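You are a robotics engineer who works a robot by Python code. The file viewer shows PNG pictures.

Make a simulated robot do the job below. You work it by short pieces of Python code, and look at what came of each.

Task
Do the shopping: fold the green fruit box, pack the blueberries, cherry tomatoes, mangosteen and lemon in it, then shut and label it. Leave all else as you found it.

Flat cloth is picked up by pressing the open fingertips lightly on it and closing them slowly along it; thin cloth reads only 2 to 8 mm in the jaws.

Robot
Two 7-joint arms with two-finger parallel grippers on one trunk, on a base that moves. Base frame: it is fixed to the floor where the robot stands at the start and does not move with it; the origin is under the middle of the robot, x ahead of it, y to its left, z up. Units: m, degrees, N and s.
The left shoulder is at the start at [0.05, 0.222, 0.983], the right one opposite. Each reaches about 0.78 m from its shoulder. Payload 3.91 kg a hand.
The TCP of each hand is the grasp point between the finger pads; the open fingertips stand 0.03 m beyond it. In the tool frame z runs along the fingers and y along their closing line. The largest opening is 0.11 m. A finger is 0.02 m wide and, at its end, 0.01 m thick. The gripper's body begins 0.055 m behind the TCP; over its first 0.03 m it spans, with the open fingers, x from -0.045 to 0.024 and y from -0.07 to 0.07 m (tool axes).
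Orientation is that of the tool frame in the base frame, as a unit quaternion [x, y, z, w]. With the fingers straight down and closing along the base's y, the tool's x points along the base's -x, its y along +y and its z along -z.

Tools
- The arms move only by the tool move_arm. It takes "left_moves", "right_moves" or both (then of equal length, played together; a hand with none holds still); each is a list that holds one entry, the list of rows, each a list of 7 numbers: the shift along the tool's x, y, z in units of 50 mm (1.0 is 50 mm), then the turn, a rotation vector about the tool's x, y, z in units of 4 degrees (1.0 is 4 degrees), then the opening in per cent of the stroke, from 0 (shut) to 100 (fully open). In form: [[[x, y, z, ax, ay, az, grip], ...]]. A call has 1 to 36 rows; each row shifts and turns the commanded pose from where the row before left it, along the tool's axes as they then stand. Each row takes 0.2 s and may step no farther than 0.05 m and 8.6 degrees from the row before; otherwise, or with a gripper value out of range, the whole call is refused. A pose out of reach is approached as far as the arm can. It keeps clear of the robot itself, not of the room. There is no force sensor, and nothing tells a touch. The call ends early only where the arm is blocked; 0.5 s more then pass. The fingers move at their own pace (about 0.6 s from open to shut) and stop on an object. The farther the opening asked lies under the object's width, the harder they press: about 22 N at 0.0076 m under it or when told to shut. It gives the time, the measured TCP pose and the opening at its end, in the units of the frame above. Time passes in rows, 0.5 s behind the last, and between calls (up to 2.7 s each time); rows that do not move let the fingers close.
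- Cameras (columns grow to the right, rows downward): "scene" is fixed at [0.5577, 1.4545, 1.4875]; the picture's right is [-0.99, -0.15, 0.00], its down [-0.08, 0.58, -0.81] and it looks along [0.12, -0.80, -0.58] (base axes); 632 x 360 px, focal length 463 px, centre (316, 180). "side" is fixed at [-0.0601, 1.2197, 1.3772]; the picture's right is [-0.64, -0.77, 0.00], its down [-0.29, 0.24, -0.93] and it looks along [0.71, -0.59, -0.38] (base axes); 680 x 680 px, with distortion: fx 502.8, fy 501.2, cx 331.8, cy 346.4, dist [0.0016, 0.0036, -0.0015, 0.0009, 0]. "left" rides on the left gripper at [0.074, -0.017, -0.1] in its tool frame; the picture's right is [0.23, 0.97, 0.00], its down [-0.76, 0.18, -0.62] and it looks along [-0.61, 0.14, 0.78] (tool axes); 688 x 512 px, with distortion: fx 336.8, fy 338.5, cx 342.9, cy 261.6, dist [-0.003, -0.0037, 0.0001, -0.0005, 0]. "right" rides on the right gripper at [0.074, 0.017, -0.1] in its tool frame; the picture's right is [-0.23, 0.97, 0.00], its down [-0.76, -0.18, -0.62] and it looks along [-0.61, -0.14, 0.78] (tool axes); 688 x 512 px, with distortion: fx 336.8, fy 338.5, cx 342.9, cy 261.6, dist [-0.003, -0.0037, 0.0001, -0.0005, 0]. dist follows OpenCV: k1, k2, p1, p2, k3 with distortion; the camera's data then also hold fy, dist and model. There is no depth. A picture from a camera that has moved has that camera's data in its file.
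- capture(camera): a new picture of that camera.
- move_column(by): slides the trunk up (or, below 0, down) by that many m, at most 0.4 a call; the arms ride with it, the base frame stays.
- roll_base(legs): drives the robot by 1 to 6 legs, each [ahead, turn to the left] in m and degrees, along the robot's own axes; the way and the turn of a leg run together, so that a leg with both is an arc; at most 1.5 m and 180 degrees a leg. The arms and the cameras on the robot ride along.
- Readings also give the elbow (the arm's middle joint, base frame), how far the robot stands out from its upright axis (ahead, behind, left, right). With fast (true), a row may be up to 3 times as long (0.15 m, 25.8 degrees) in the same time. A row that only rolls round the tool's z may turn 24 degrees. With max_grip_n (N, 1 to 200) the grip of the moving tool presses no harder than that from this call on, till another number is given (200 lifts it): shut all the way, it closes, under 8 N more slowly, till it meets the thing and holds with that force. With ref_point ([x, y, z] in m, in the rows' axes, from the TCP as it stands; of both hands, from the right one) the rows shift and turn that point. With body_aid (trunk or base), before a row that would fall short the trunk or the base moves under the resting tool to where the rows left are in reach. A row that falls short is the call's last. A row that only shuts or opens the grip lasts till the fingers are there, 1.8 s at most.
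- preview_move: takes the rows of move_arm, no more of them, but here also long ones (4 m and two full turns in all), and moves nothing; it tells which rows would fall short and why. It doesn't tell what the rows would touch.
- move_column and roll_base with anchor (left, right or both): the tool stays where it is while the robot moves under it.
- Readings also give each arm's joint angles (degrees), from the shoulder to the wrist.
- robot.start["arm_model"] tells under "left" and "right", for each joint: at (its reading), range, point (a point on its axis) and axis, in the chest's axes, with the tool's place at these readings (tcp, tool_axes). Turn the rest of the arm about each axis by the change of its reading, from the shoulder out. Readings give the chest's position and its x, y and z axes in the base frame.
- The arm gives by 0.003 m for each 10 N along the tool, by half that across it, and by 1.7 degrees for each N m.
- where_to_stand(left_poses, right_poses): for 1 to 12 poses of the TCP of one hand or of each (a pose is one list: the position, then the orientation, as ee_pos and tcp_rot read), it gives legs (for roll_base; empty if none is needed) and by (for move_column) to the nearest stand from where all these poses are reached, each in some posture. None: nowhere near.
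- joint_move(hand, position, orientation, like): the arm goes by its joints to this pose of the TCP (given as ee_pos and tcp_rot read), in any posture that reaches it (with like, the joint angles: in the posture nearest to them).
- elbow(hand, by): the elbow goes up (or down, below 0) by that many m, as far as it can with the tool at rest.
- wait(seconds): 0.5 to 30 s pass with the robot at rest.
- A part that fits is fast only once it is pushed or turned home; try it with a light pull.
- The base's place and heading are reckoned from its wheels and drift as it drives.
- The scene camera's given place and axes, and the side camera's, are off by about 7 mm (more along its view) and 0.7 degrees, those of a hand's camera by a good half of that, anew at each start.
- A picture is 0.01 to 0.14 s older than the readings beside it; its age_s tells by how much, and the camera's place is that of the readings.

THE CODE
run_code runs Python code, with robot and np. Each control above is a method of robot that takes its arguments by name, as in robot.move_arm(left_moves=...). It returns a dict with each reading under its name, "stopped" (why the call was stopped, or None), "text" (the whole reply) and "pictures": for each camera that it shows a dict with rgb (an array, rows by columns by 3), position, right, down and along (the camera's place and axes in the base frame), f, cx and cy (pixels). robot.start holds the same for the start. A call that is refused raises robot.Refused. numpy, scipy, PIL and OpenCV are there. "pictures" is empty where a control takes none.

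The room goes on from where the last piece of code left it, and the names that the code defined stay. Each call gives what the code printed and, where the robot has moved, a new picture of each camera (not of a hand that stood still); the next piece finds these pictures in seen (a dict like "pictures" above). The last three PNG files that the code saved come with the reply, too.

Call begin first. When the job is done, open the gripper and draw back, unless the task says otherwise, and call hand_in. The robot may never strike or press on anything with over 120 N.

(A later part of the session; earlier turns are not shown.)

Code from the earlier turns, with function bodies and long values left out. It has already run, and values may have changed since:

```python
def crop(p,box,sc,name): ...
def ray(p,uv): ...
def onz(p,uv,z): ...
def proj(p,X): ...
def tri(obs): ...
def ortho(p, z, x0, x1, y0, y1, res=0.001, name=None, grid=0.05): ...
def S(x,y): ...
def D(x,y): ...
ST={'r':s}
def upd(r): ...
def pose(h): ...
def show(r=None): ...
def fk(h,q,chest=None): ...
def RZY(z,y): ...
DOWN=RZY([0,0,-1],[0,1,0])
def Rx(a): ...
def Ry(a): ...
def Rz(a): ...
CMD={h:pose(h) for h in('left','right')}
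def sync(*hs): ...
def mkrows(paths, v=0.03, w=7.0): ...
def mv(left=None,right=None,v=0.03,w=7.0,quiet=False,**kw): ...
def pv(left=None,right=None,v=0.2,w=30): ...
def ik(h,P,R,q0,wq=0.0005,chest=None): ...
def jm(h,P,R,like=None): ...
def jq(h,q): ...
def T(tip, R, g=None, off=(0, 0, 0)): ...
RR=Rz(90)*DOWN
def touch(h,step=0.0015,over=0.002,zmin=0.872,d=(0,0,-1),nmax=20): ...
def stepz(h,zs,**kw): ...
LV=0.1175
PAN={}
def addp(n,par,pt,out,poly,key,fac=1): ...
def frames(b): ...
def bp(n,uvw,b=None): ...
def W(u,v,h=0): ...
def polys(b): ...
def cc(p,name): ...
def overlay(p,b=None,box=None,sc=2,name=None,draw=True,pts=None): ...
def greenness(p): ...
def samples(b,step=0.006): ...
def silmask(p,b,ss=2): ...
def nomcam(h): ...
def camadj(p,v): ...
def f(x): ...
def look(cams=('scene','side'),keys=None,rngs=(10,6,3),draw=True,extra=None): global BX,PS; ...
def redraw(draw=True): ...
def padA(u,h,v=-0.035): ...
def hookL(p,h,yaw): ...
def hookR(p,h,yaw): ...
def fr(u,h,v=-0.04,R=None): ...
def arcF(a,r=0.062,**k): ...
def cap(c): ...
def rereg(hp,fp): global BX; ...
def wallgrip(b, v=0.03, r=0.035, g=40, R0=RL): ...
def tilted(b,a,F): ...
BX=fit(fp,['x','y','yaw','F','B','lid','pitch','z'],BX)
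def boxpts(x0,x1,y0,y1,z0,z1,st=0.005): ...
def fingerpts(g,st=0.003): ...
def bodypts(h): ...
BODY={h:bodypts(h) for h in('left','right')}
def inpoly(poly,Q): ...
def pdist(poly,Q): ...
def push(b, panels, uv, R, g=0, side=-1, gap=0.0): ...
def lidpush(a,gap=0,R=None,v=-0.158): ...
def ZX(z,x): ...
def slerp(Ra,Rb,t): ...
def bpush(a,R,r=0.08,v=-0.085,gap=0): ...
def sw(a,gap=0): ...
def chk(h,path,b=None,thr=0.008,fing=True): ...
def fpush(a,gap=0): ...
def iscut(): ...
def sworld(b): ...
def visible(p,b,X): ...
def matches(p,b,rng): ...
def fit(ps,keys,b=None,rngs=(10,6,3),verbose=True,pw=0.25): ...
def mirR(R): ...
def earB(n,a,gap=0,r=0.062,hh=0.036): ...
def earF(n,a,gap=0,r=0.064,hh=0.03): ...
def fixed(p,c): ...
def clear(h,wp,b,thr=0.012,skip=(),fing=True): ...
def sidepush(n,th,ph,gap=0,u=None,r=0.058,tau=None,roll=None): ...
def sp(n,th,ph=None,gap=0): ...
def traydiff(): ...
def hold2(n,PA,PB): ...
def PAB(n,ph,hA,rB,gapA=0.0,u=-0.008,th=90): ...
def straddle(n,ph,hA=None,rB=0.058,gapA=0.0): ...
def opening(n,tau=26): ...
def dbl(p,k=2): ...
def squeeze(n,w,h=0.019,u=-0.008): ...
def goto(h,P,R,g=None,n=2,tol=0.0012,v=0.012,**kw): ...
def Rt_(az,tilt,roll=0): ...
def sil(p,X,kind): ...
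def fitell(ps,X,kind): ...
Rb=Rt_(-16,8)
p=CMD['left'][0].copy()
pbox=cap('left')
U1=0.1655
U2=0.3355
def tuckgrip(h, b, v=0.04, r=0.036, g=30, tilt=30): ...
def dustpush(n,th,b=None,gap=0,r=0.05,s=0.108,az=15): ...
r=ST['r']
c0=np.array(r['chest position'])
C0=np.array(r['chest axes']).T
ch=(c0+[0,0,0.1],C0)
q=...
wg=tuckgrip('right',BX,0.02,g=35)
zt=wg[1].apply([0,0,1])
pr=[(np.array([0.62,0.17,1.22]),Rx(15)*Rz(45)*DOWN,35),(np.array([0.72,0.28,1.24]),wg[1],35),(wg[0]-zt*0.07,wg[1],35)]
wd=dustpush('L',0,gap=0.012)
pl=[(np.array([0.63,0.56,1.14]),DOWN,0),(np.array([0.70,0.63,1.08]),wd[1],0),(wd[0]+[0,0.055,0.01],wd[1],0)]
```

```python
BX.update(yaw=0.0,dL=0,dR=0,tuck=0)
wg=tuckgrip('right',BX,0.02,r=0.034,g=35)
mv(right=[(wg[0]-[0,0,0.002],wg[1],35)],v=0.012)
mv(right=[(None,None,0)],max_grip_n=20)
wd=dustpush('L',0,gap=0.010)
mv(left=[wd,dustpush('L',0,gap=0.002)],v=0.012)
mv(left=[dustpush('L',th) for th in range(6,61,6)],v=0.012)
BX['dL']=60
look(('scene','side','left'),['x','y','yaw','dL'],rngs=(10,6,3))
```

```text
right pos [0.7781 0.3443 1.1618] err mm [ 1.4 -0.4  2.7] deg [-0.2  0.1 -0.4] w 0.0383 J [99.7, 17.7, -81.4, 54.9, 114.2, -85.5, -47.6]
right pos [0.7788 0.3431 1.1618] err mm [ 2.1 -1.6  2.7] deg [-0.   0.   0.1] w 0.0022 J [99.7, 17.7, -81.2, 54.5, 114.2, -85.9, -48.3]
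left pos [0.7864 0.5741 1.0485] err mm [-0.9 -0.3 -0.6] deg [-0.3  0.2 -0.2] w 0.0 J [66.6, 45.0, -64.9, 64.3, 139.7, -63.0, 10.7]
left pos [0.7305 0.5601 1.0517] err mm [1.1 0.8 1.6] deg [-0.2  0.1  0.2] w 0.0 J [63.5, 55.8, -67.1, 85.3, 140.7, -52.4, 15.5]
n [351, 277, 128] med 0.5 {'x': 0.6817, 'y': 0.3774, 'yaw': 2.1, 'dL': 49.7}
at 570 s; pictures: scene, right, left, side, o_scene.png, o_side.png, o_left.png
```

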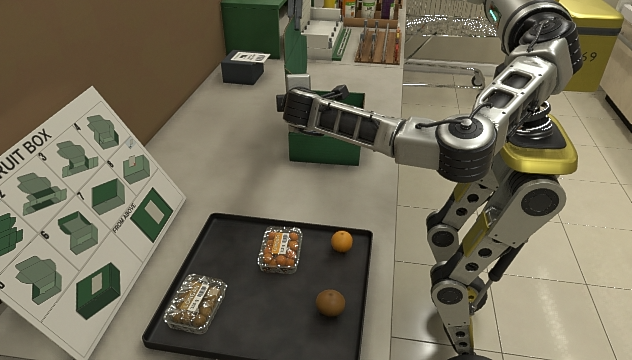

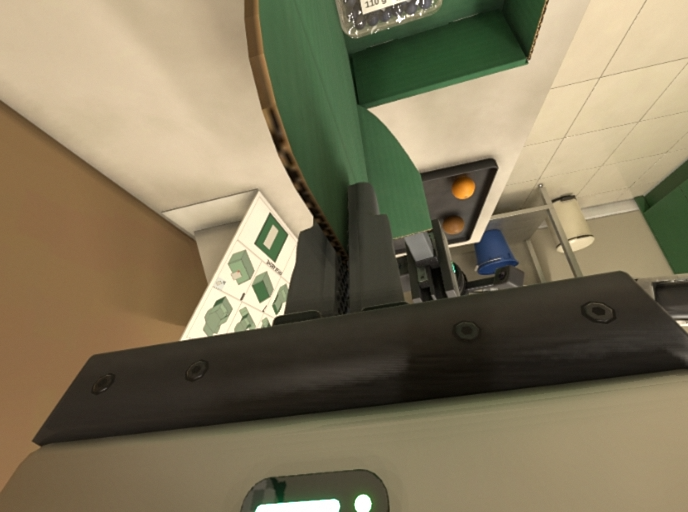

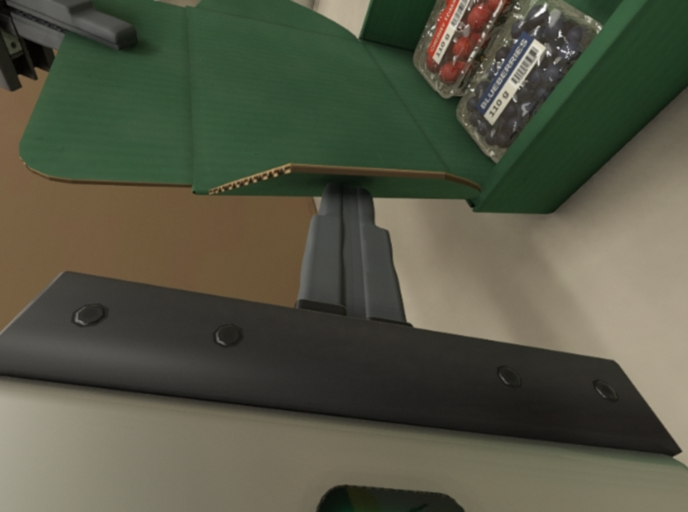

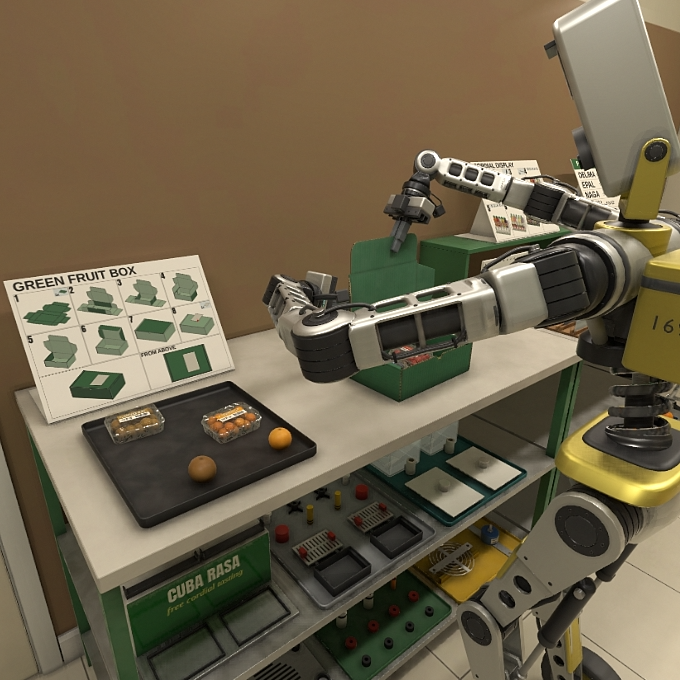

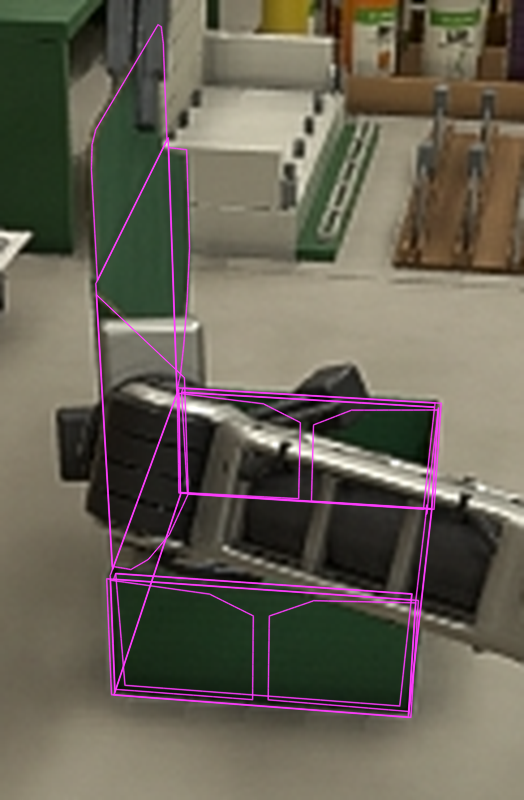

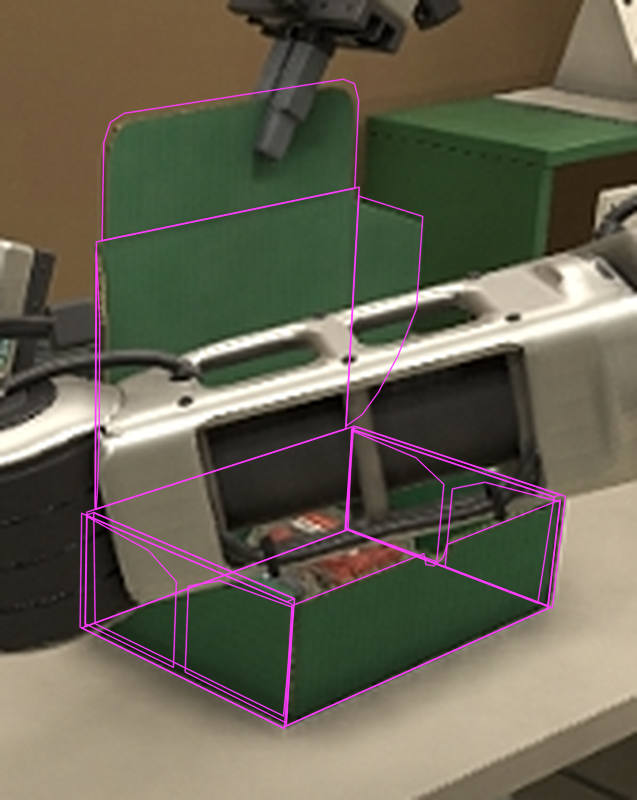

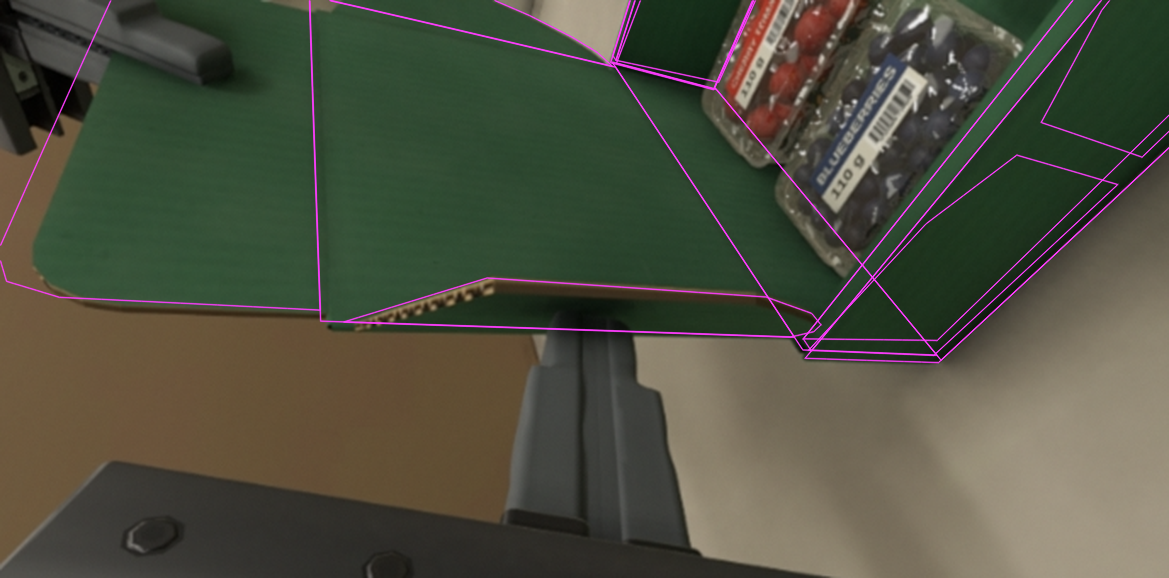

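```python
mv(left=[dustpush('L',th,r=0.054) for th in range(56,101,6)],v=0.012)
BX['dL']=95
look(('scene','side','left','right'),['x','y','yaw','dL','lid'],rngs=(10,6,3))
```

```text
left pos [0.7038 0.5215 1.0506] err mm [ 0.6 -0.4  0.2] deg [-0.2  0.1 -0. ] w 0.0 J [62.4, 58.1, -68.7, 97.4, 135.7, -41.7, 22.9]
n [361, 232, 151, 78] med 0.51 {'x': 0.6815, 'y': 0.3781, 'yaw': 1.9, 'dL': 94.7, 'lid': -2.1}
at 572 s; pictures: scene, left, side, o_side.png, o_left.png, o_right.png
```

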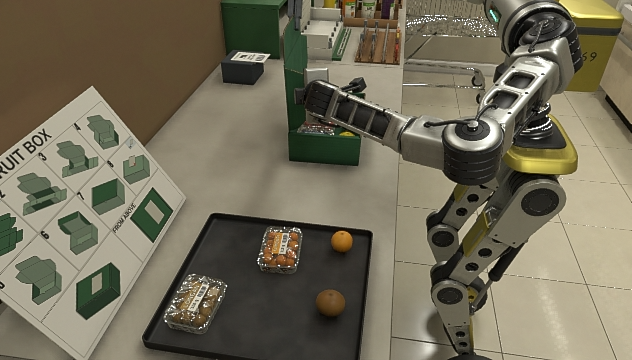

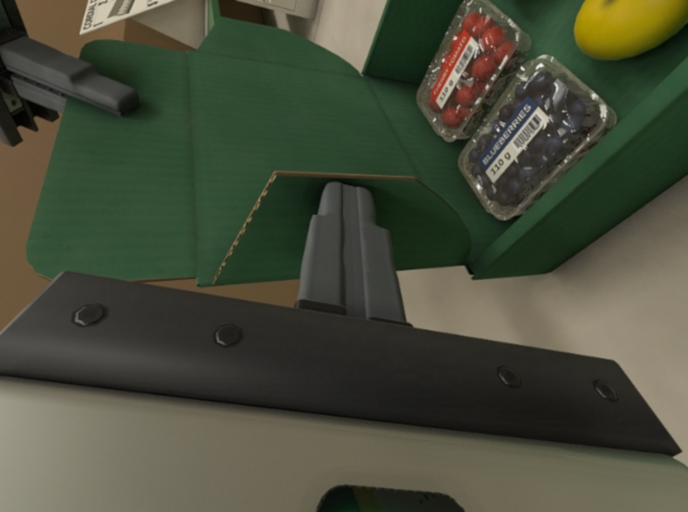

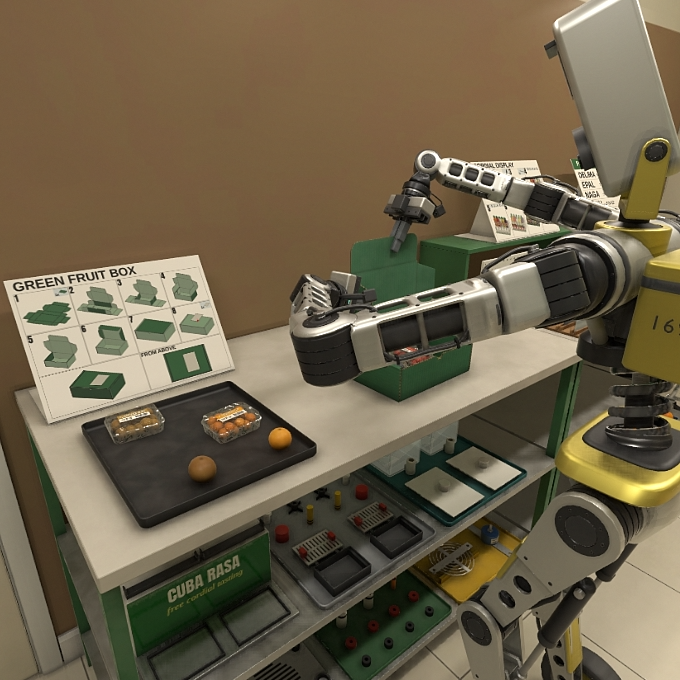

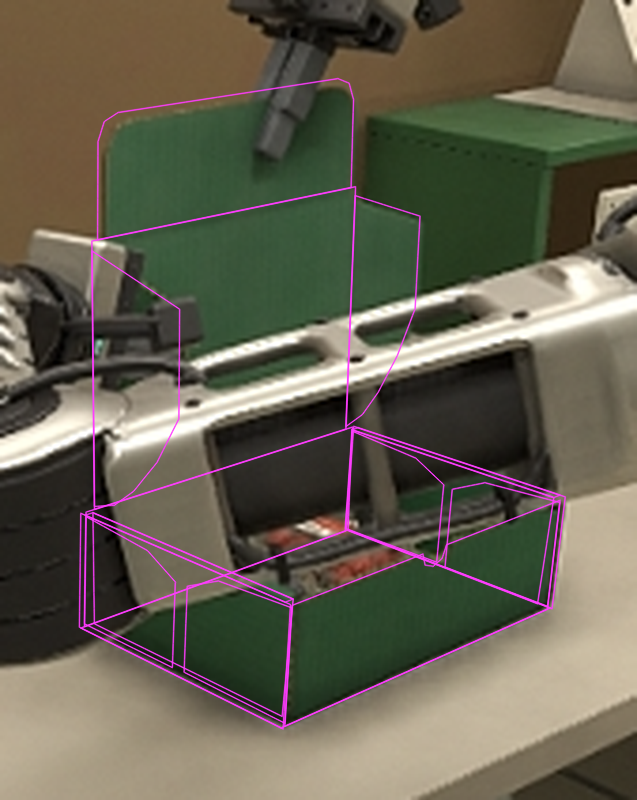

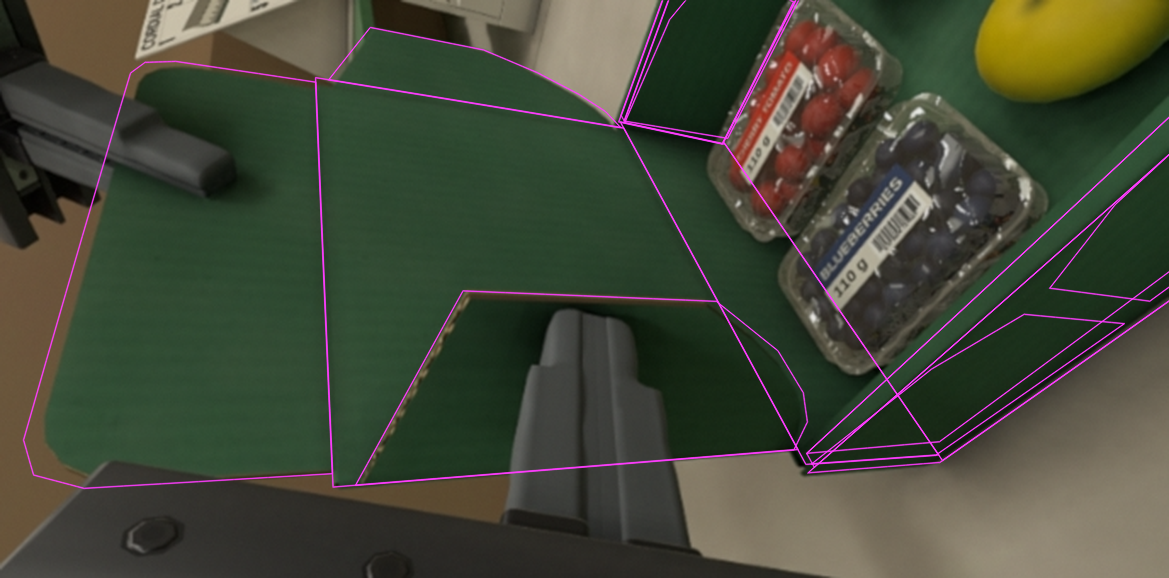

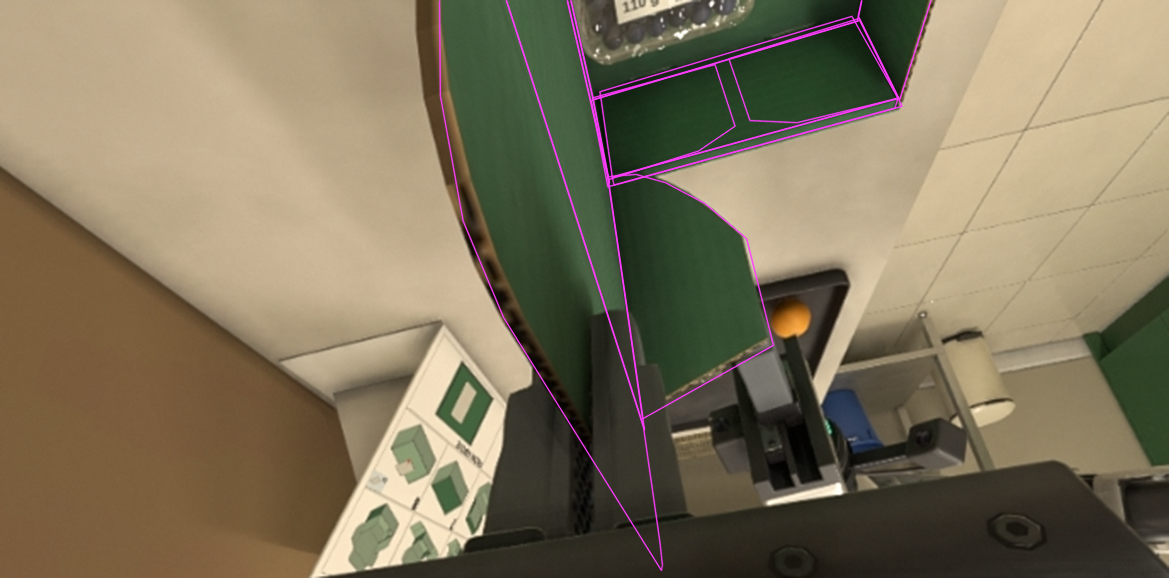

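```python
BX['lid']=-1.5
mv(left=[dustpush('L',th,r=0.054) for th in (104,110,116,122,127,132)],v=0.012)
BX['dL']=128
look(('left','right'),['dL'],rngs=(10,6,3),draw=True); bend=BX['dL']
mv(left=[dustpush('L',th,r=0.054) for th in (120,108,96,84,72)]+[dustpush('L',66,r=0.054,gap=0.004)],v=0.012)
BX['dL']=bend-46
look(('scene','side','left','right'),['x','y','yaw','dL'],rngs=(10,6,3))
```

```text
left pos [0.7124 0.4961 1.0495] err mm [-1.1  1.4 -1.1] deg [-0.1  0.1  0. ] w 0.0 J [64.5, 53.8, -71.3, 96.0, 133.3, -39.0, 25.3]
n [90, 70] med 0.85 {'dL': 132.1}
left pos [0.7141 0.5596 1.0501] err mm [-0.2  0.1 -0.5] deg [-0.1  0.1  0. ] w 0.0 J [60.3, 59.2, -65.3, 91.2, 139.3, -48.6, 17.2]
n [352, 262, 134, 80] med 0.55 {'x': 0.6815, 'y': 0.3807, 'yaw': 0.3, 'dL': 78.5}
at 576 s; pictures: scene, left, side, o_side.png, o_left.png, o_right.png
```

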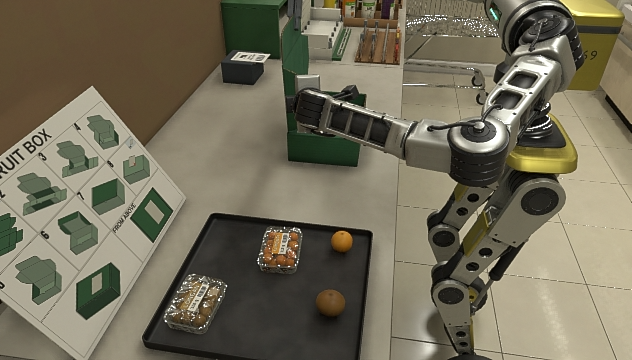

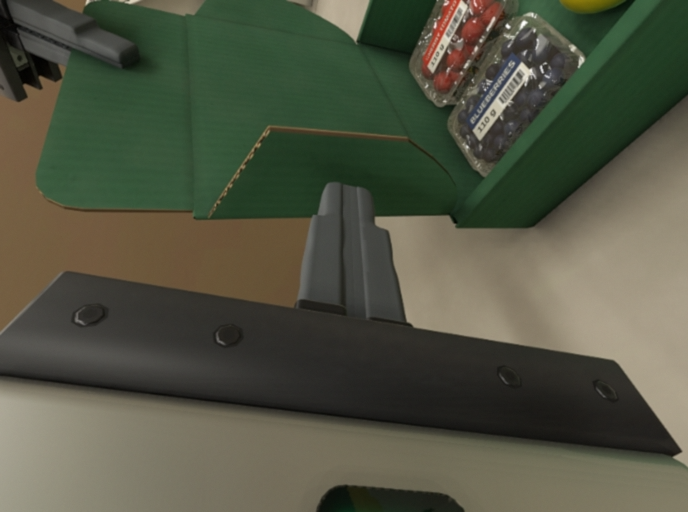

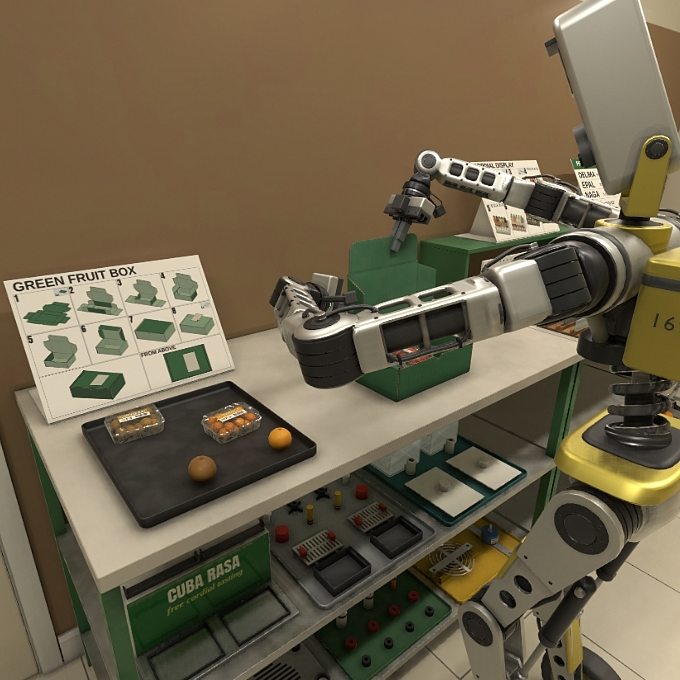

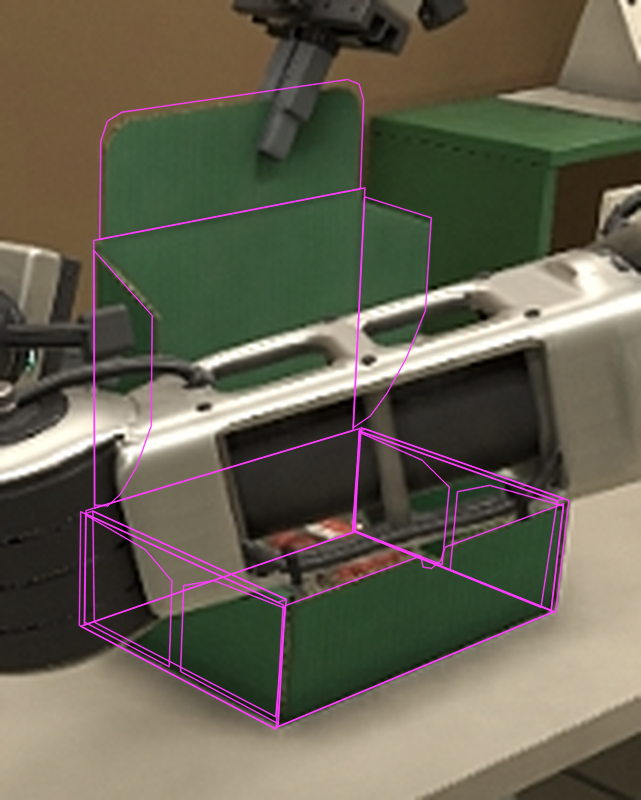

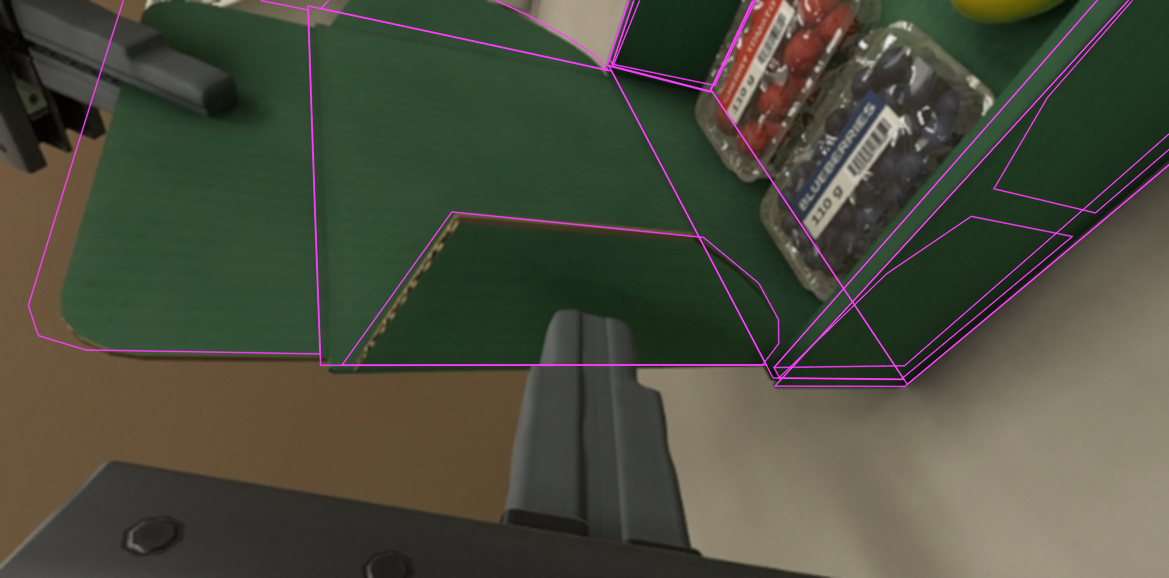

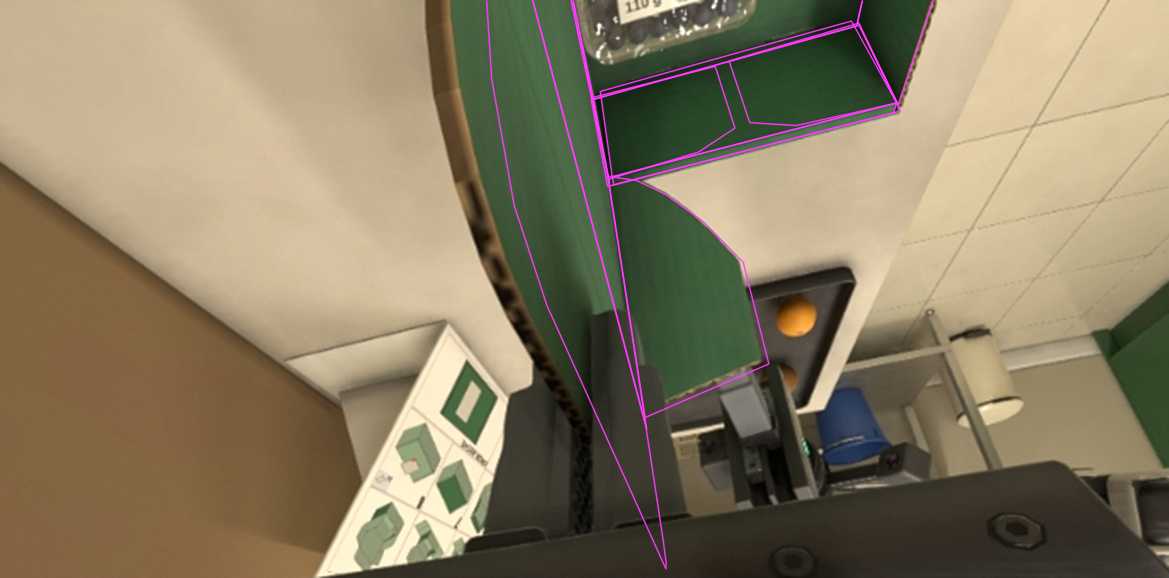

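```python
mv(left=[dustpush('L',th,r=0.054) for th in (80,92,104,116,126,133,139)],v=0.012)
BX['dL']=137
look(('left','right'),['dL'],rngs=(10,6,3),draw=True); bend=BX['dL']
mv(left=[dustpush('L',th,r=0.054) for th in (120,108,96,84,72)]+[dustpush('L',70,r=0.054,gap=0.006)],v=0.012)
BX['dL']=85
look(('scene','side','left','right'),['x','y','yaw','dL','lid'],rngs=(6,3))
```

```text
left pos [0.7205 0.4924 1.0497] err mm [ 0.5  0.9 -0.8] deg [0.  0.1 0.1] w 0.0 J [63.9, 51.4, -69.6, 92.7, 133.2, -42.2, 24.1]
n [90, 73] med 0.42 {'dL': 138.2}
left pos [0.7189 0.5625 1.0512] err mm [1.4 3.  0.6] deg [-0.1  0.  -0.2] w 0.0 J [61.8, 57.8, -65.9, 88.6, 140.2, -51.4, 15.9]
n [358, 257, 137, 84] med 0.52 {'x': 0.6818, 'y': 0.3812, 'yaw': 0.1, 'dL': 86.1, 'lid': -2.1}
at 580 s; pictures: scene, left, side, o_side.png, o_left.png, o_right.png
```

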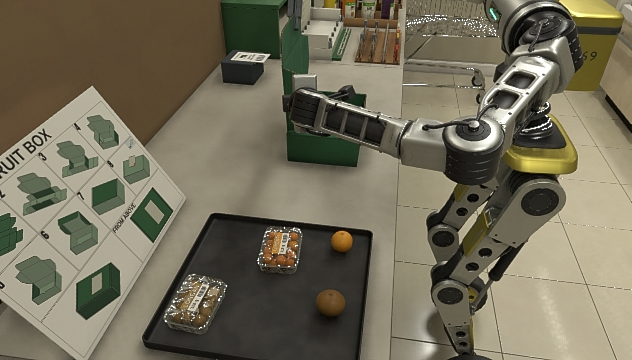

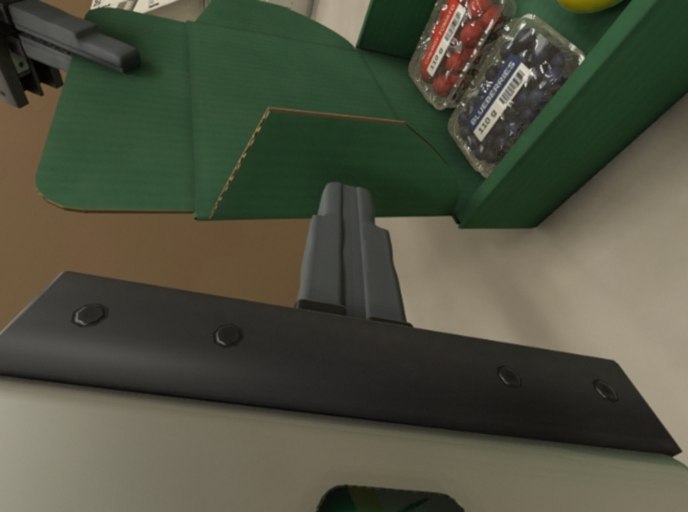

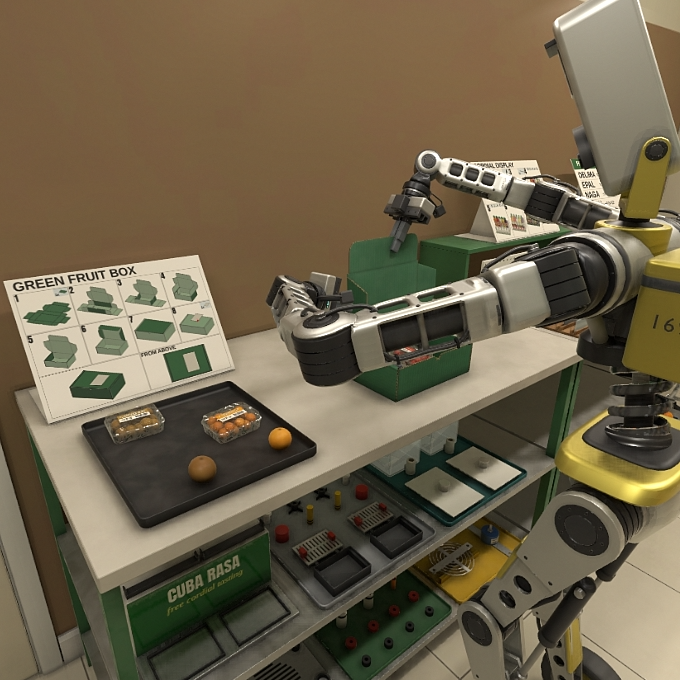

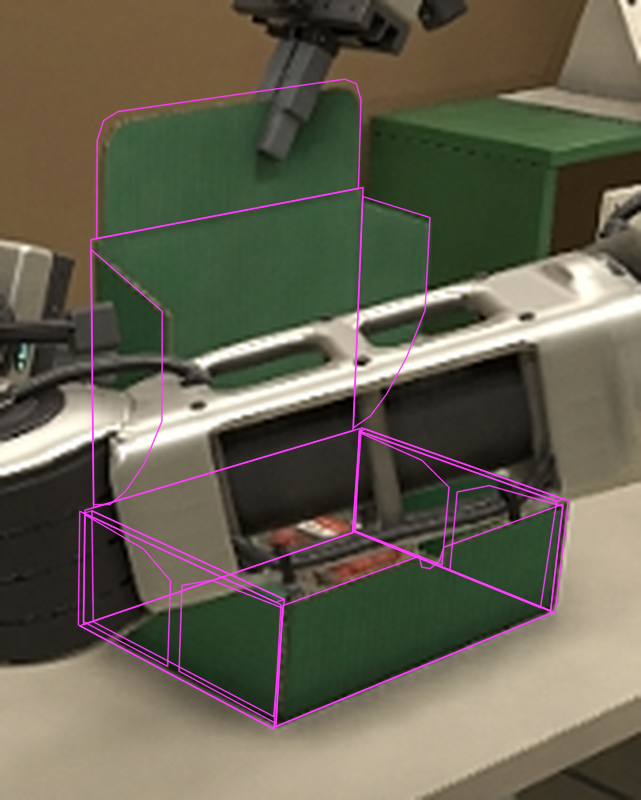

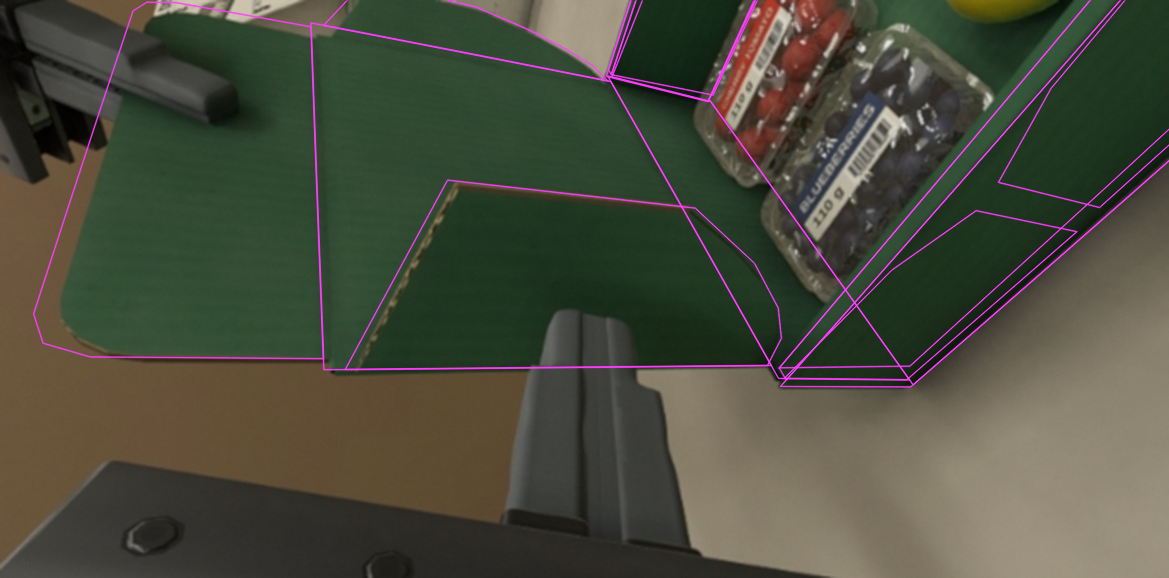

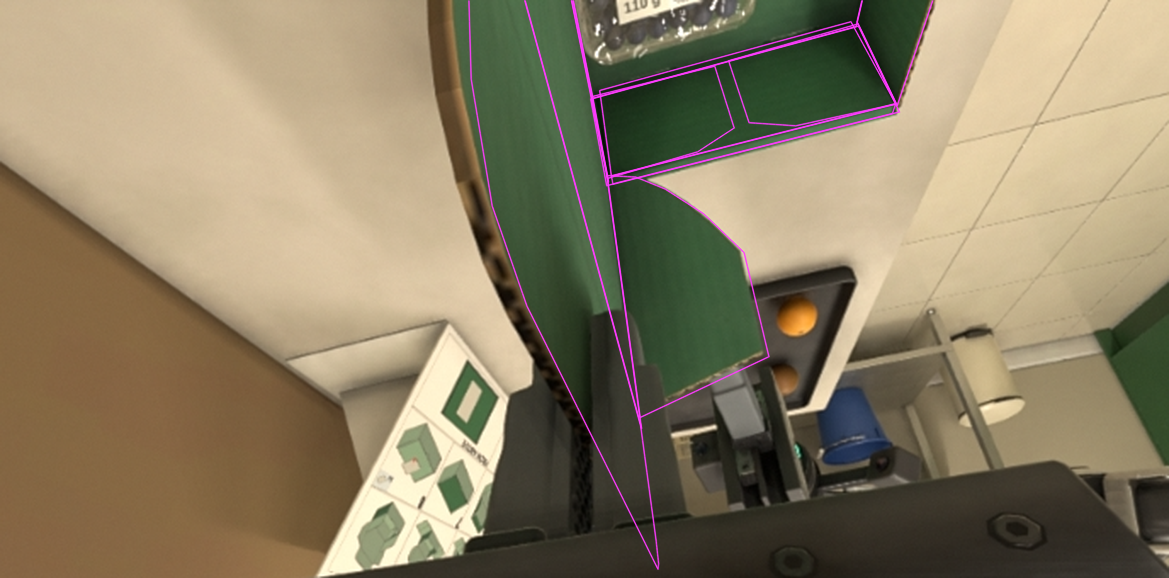

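```python
P,R=CMD['right']; zt=R.apply([0,0,1])
mv(right=[(P,R,20),(P,R,35),(P,R,35)])
BX.update(lid=-1.5,yaw=1.0,y=0.3795,x=0.682)
wd=dustpush('R',0,gap=0.012)
pr=[(P-zt*0.07,R,35),(np.array([0.71,0.19,1.21]),Rx(45)*Rz(45)*DOWN,0),(np.array([0.74,0.12,1.10]),wd[1],0),(wd[0]+[0,-0.055,0.01],wd[1],0)]
wg=tuckgrip('left',BX,0.02,r=0.032,g=35); zl=wg[1].apply([0,0,1]); Pl_,Rl_=CMD['left']
pl=[(Pl_+[0,0.03,0.02],Rl_,0),(np.array([0.71,0.57,1.20]),mirR(Rx(45)*Rz(45)*DOWN),35),(np.array([0.74,0.49,1.24]),wg[1],35),(wg[0]-zl*0.07,wg[1],35)]
chk('right',pr);chk('left',pl); pv(left=pl,right=pr)
mv(left=pl,right=pr,v=0.03)
look(('scene','side','left','right'),['x','y','yaw','lid','tuck','dL','dR'],rngs=(6,3))
```

```text
right pos [0.7786 0.3446 1.1602] err mm [ 1.9 -0.1  1.1] deg [-0.1 -0.3 -0.2] w 0.0382 J [99.8, 17.9, -81.2, 55.1, 114.1, -85.6, -47.8]
every row is in reach
left pos [0.7758 0.4517 1.2193] err mm [ 0.7  0.6 -0.4] deg [-0.3 -0.1 -0.1] w 0.038 J [101.2, 13.9, -68.0, 44.8, 106.9, -98.9, -51.5]
right pos [0.7997 0.1322 1.0616] err mm [1.9 0.4 3. ] deg [ 0.  -0.3  0. ] w 0.0 J [68.7, 49.6, -65.2, 57.9, 143.1, -70.1, 6.7]
n [479, 463, 133, 33] med 0.34 {'x': 0.682, 'y': 0.3779, 'yaw': 0.4, 'lid': -2.7, 'tuck': 2.9, 'dL': 86.8, 'dR': 2.8}
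at 587 s; pictures: scene, right, left, side, o_side.png, o_left.png, o_right.png
```

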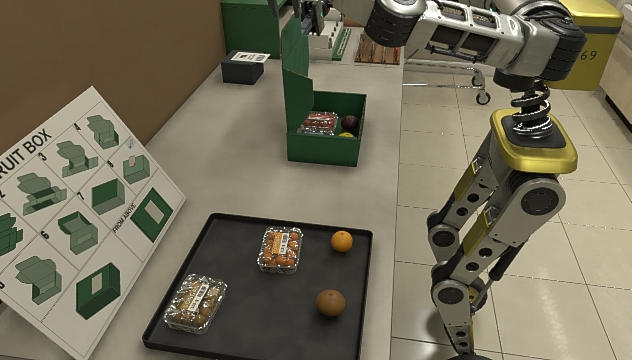

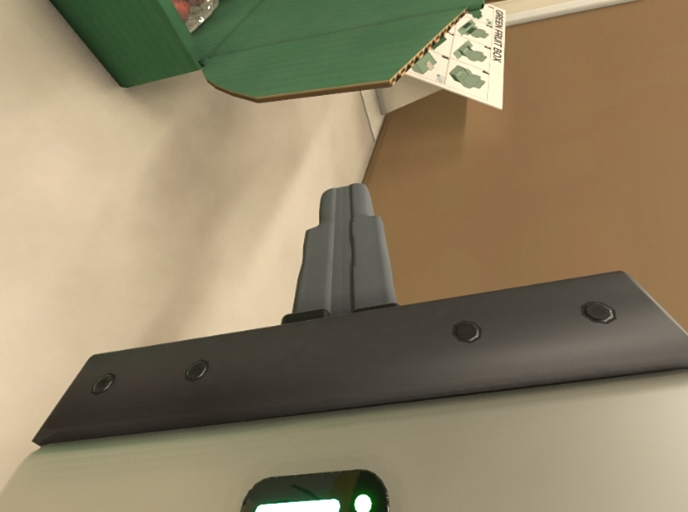

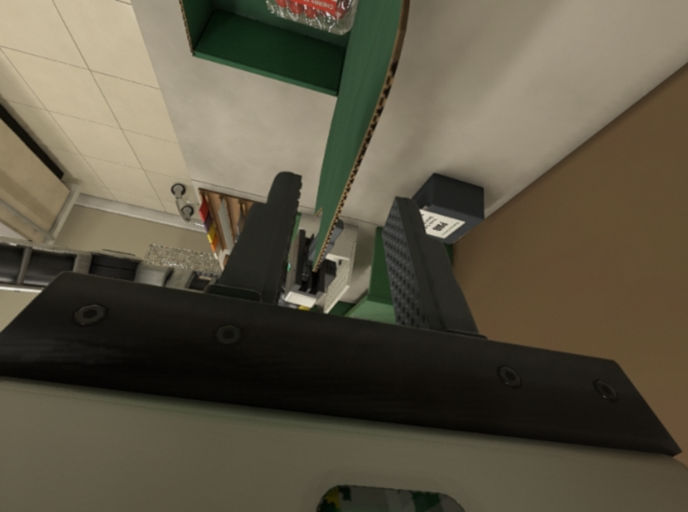

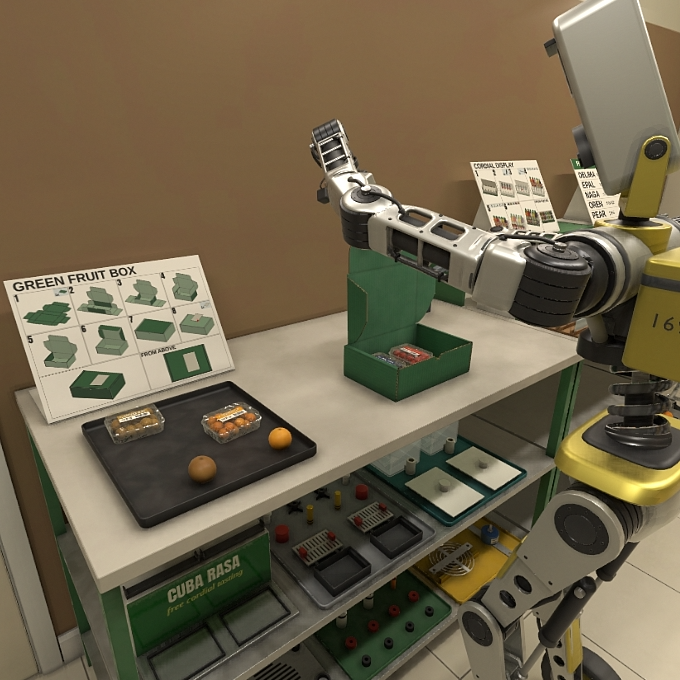

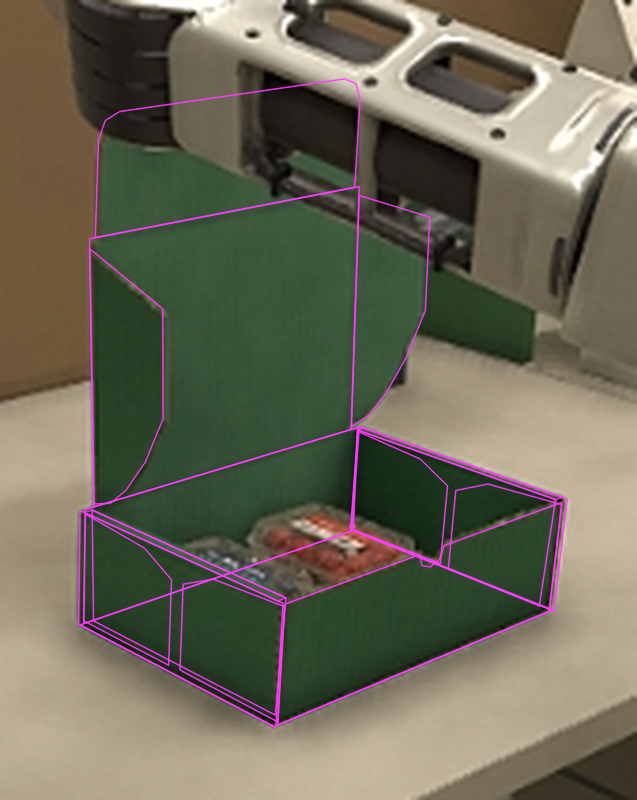

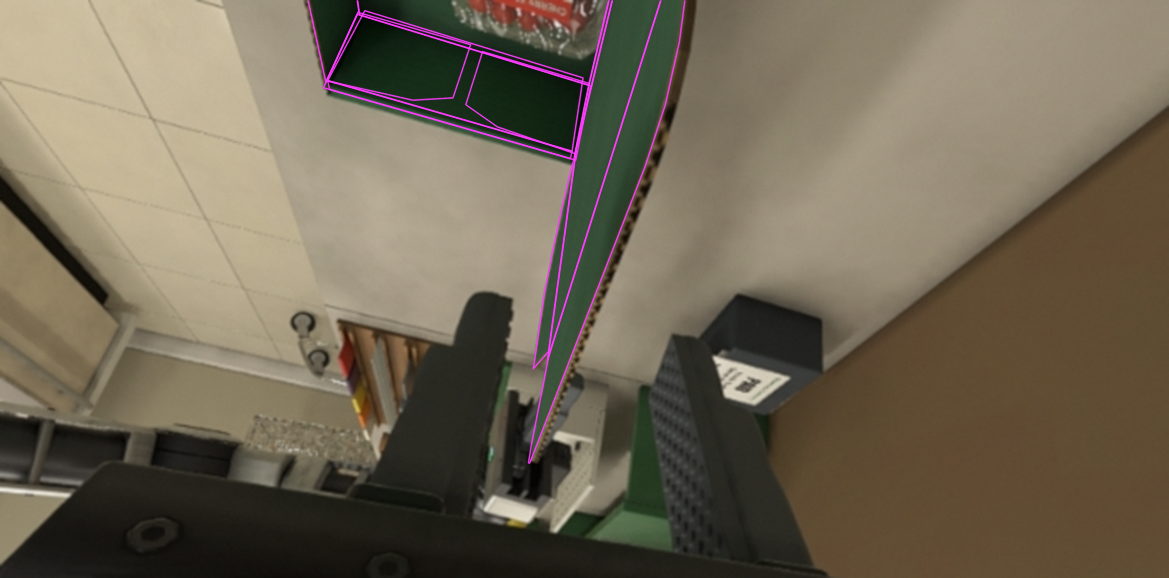

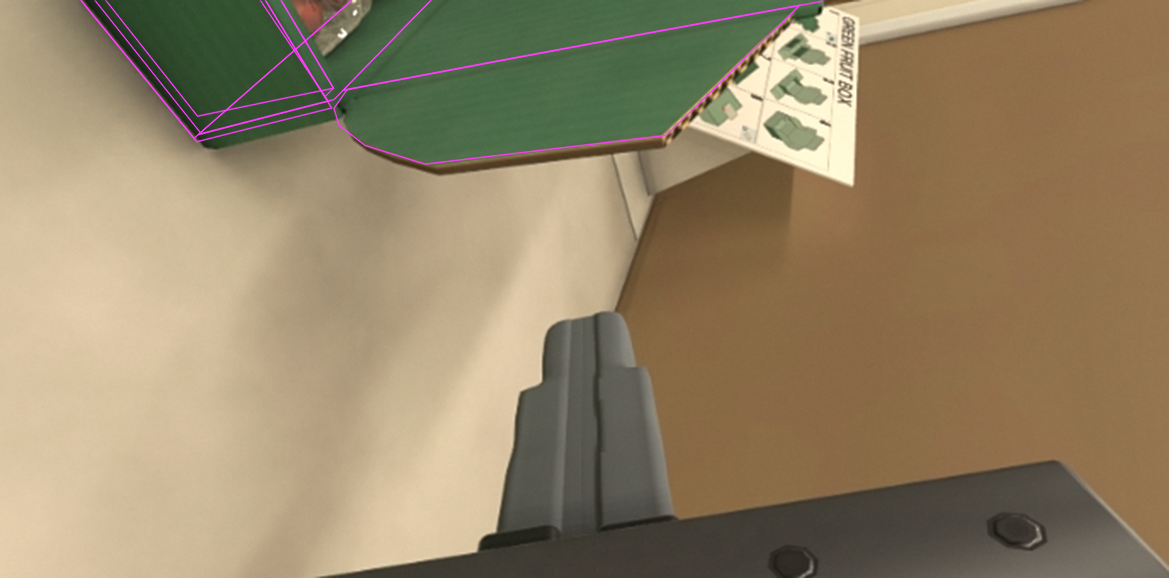

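```python
BX.update(dR=0)
wg=tuckgrip('left',BX,0.01,r=0.032,g=35)
mv(left=[(wg[0],wg[1],35)],v=0.012)
mv(left=[(None,None,0)],max_grip_n=20)
mv(right=[dustpush('R',0,gap=0.010),dustpush('R',0,gap=0.002)],v=0.012)
mv(right=[dustpush('R',th) for th in range(6,61,6)],v=0.012)
BX['dR']=52
look(('scene','side','right','left'),['x','y','yaw','dR','lid'],rngs=(10,6,3))
mv(right=[dustpush('R',th,r=0.054) for th in range(56,101,6)],v=0.012)
BX['dR']=95
look(('scene','side','right','left'),['x','y','yaw','dR','lid'],rngs=(10,6,3))
```

```text
left pos [0.7763 0.4041 1.1595] err mm [0.1 0.6 0.5] deg [-0.   0.3 -0.1] w 0.038 J [95.6, 12.0, -71.4, 51.0, 105.2, -89.6, -48.8]
left pos [0.7758 0.4046 1.1591] err mm [-0.4  1.1  0.1] deg [-0.3  0.2 -0.1] w 0.0025 J [95.3, 12.5, -71.2, 51.9, 105.1, -89.1, -48.6]
right pos [0.79   0.185  1.0501] err mm [1.8 1.1 1.7] deg [-0.1 -0.3 -0. ] w 0.0 J [65.8, 49.4, -65.3, 68.8, 140.3, -59.8, 11.7]
right pos [0.7313 0.1966 1.0537] err mm [ 1.4 -2.   2.6] deg [-0.  -0.4 -0.3] w 0.0 J [60.3, 59.8, -64.0, 89.3, 139.6, -50.2, 16.7]
n [506, 456, 121, 87] med 0.39 {'x': 0.6783, 'y': 0.38, 'yaw': -1.5, 'dR': 50.5, 'lid': -3.3}
right pos [0.7058 0.2338 1.0543] err mm [ 0.1 -1.9  1.9] deg [ 0.  -0.3 -0.3] w 0.0 J [61.1, 61.7, -67.9, 100.1, 135.8, -39.4, 23.3]
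n [484, 453, 131, 80] med 0.3 {'x': 0.6783, 'y': 0.3813, 'yaw': -1.3, 'dR': 93.7, 'lid': -3.4}
at 595 s; pictures: scene, right, left, side, o_side.png, o_right.png, o_left.png
```

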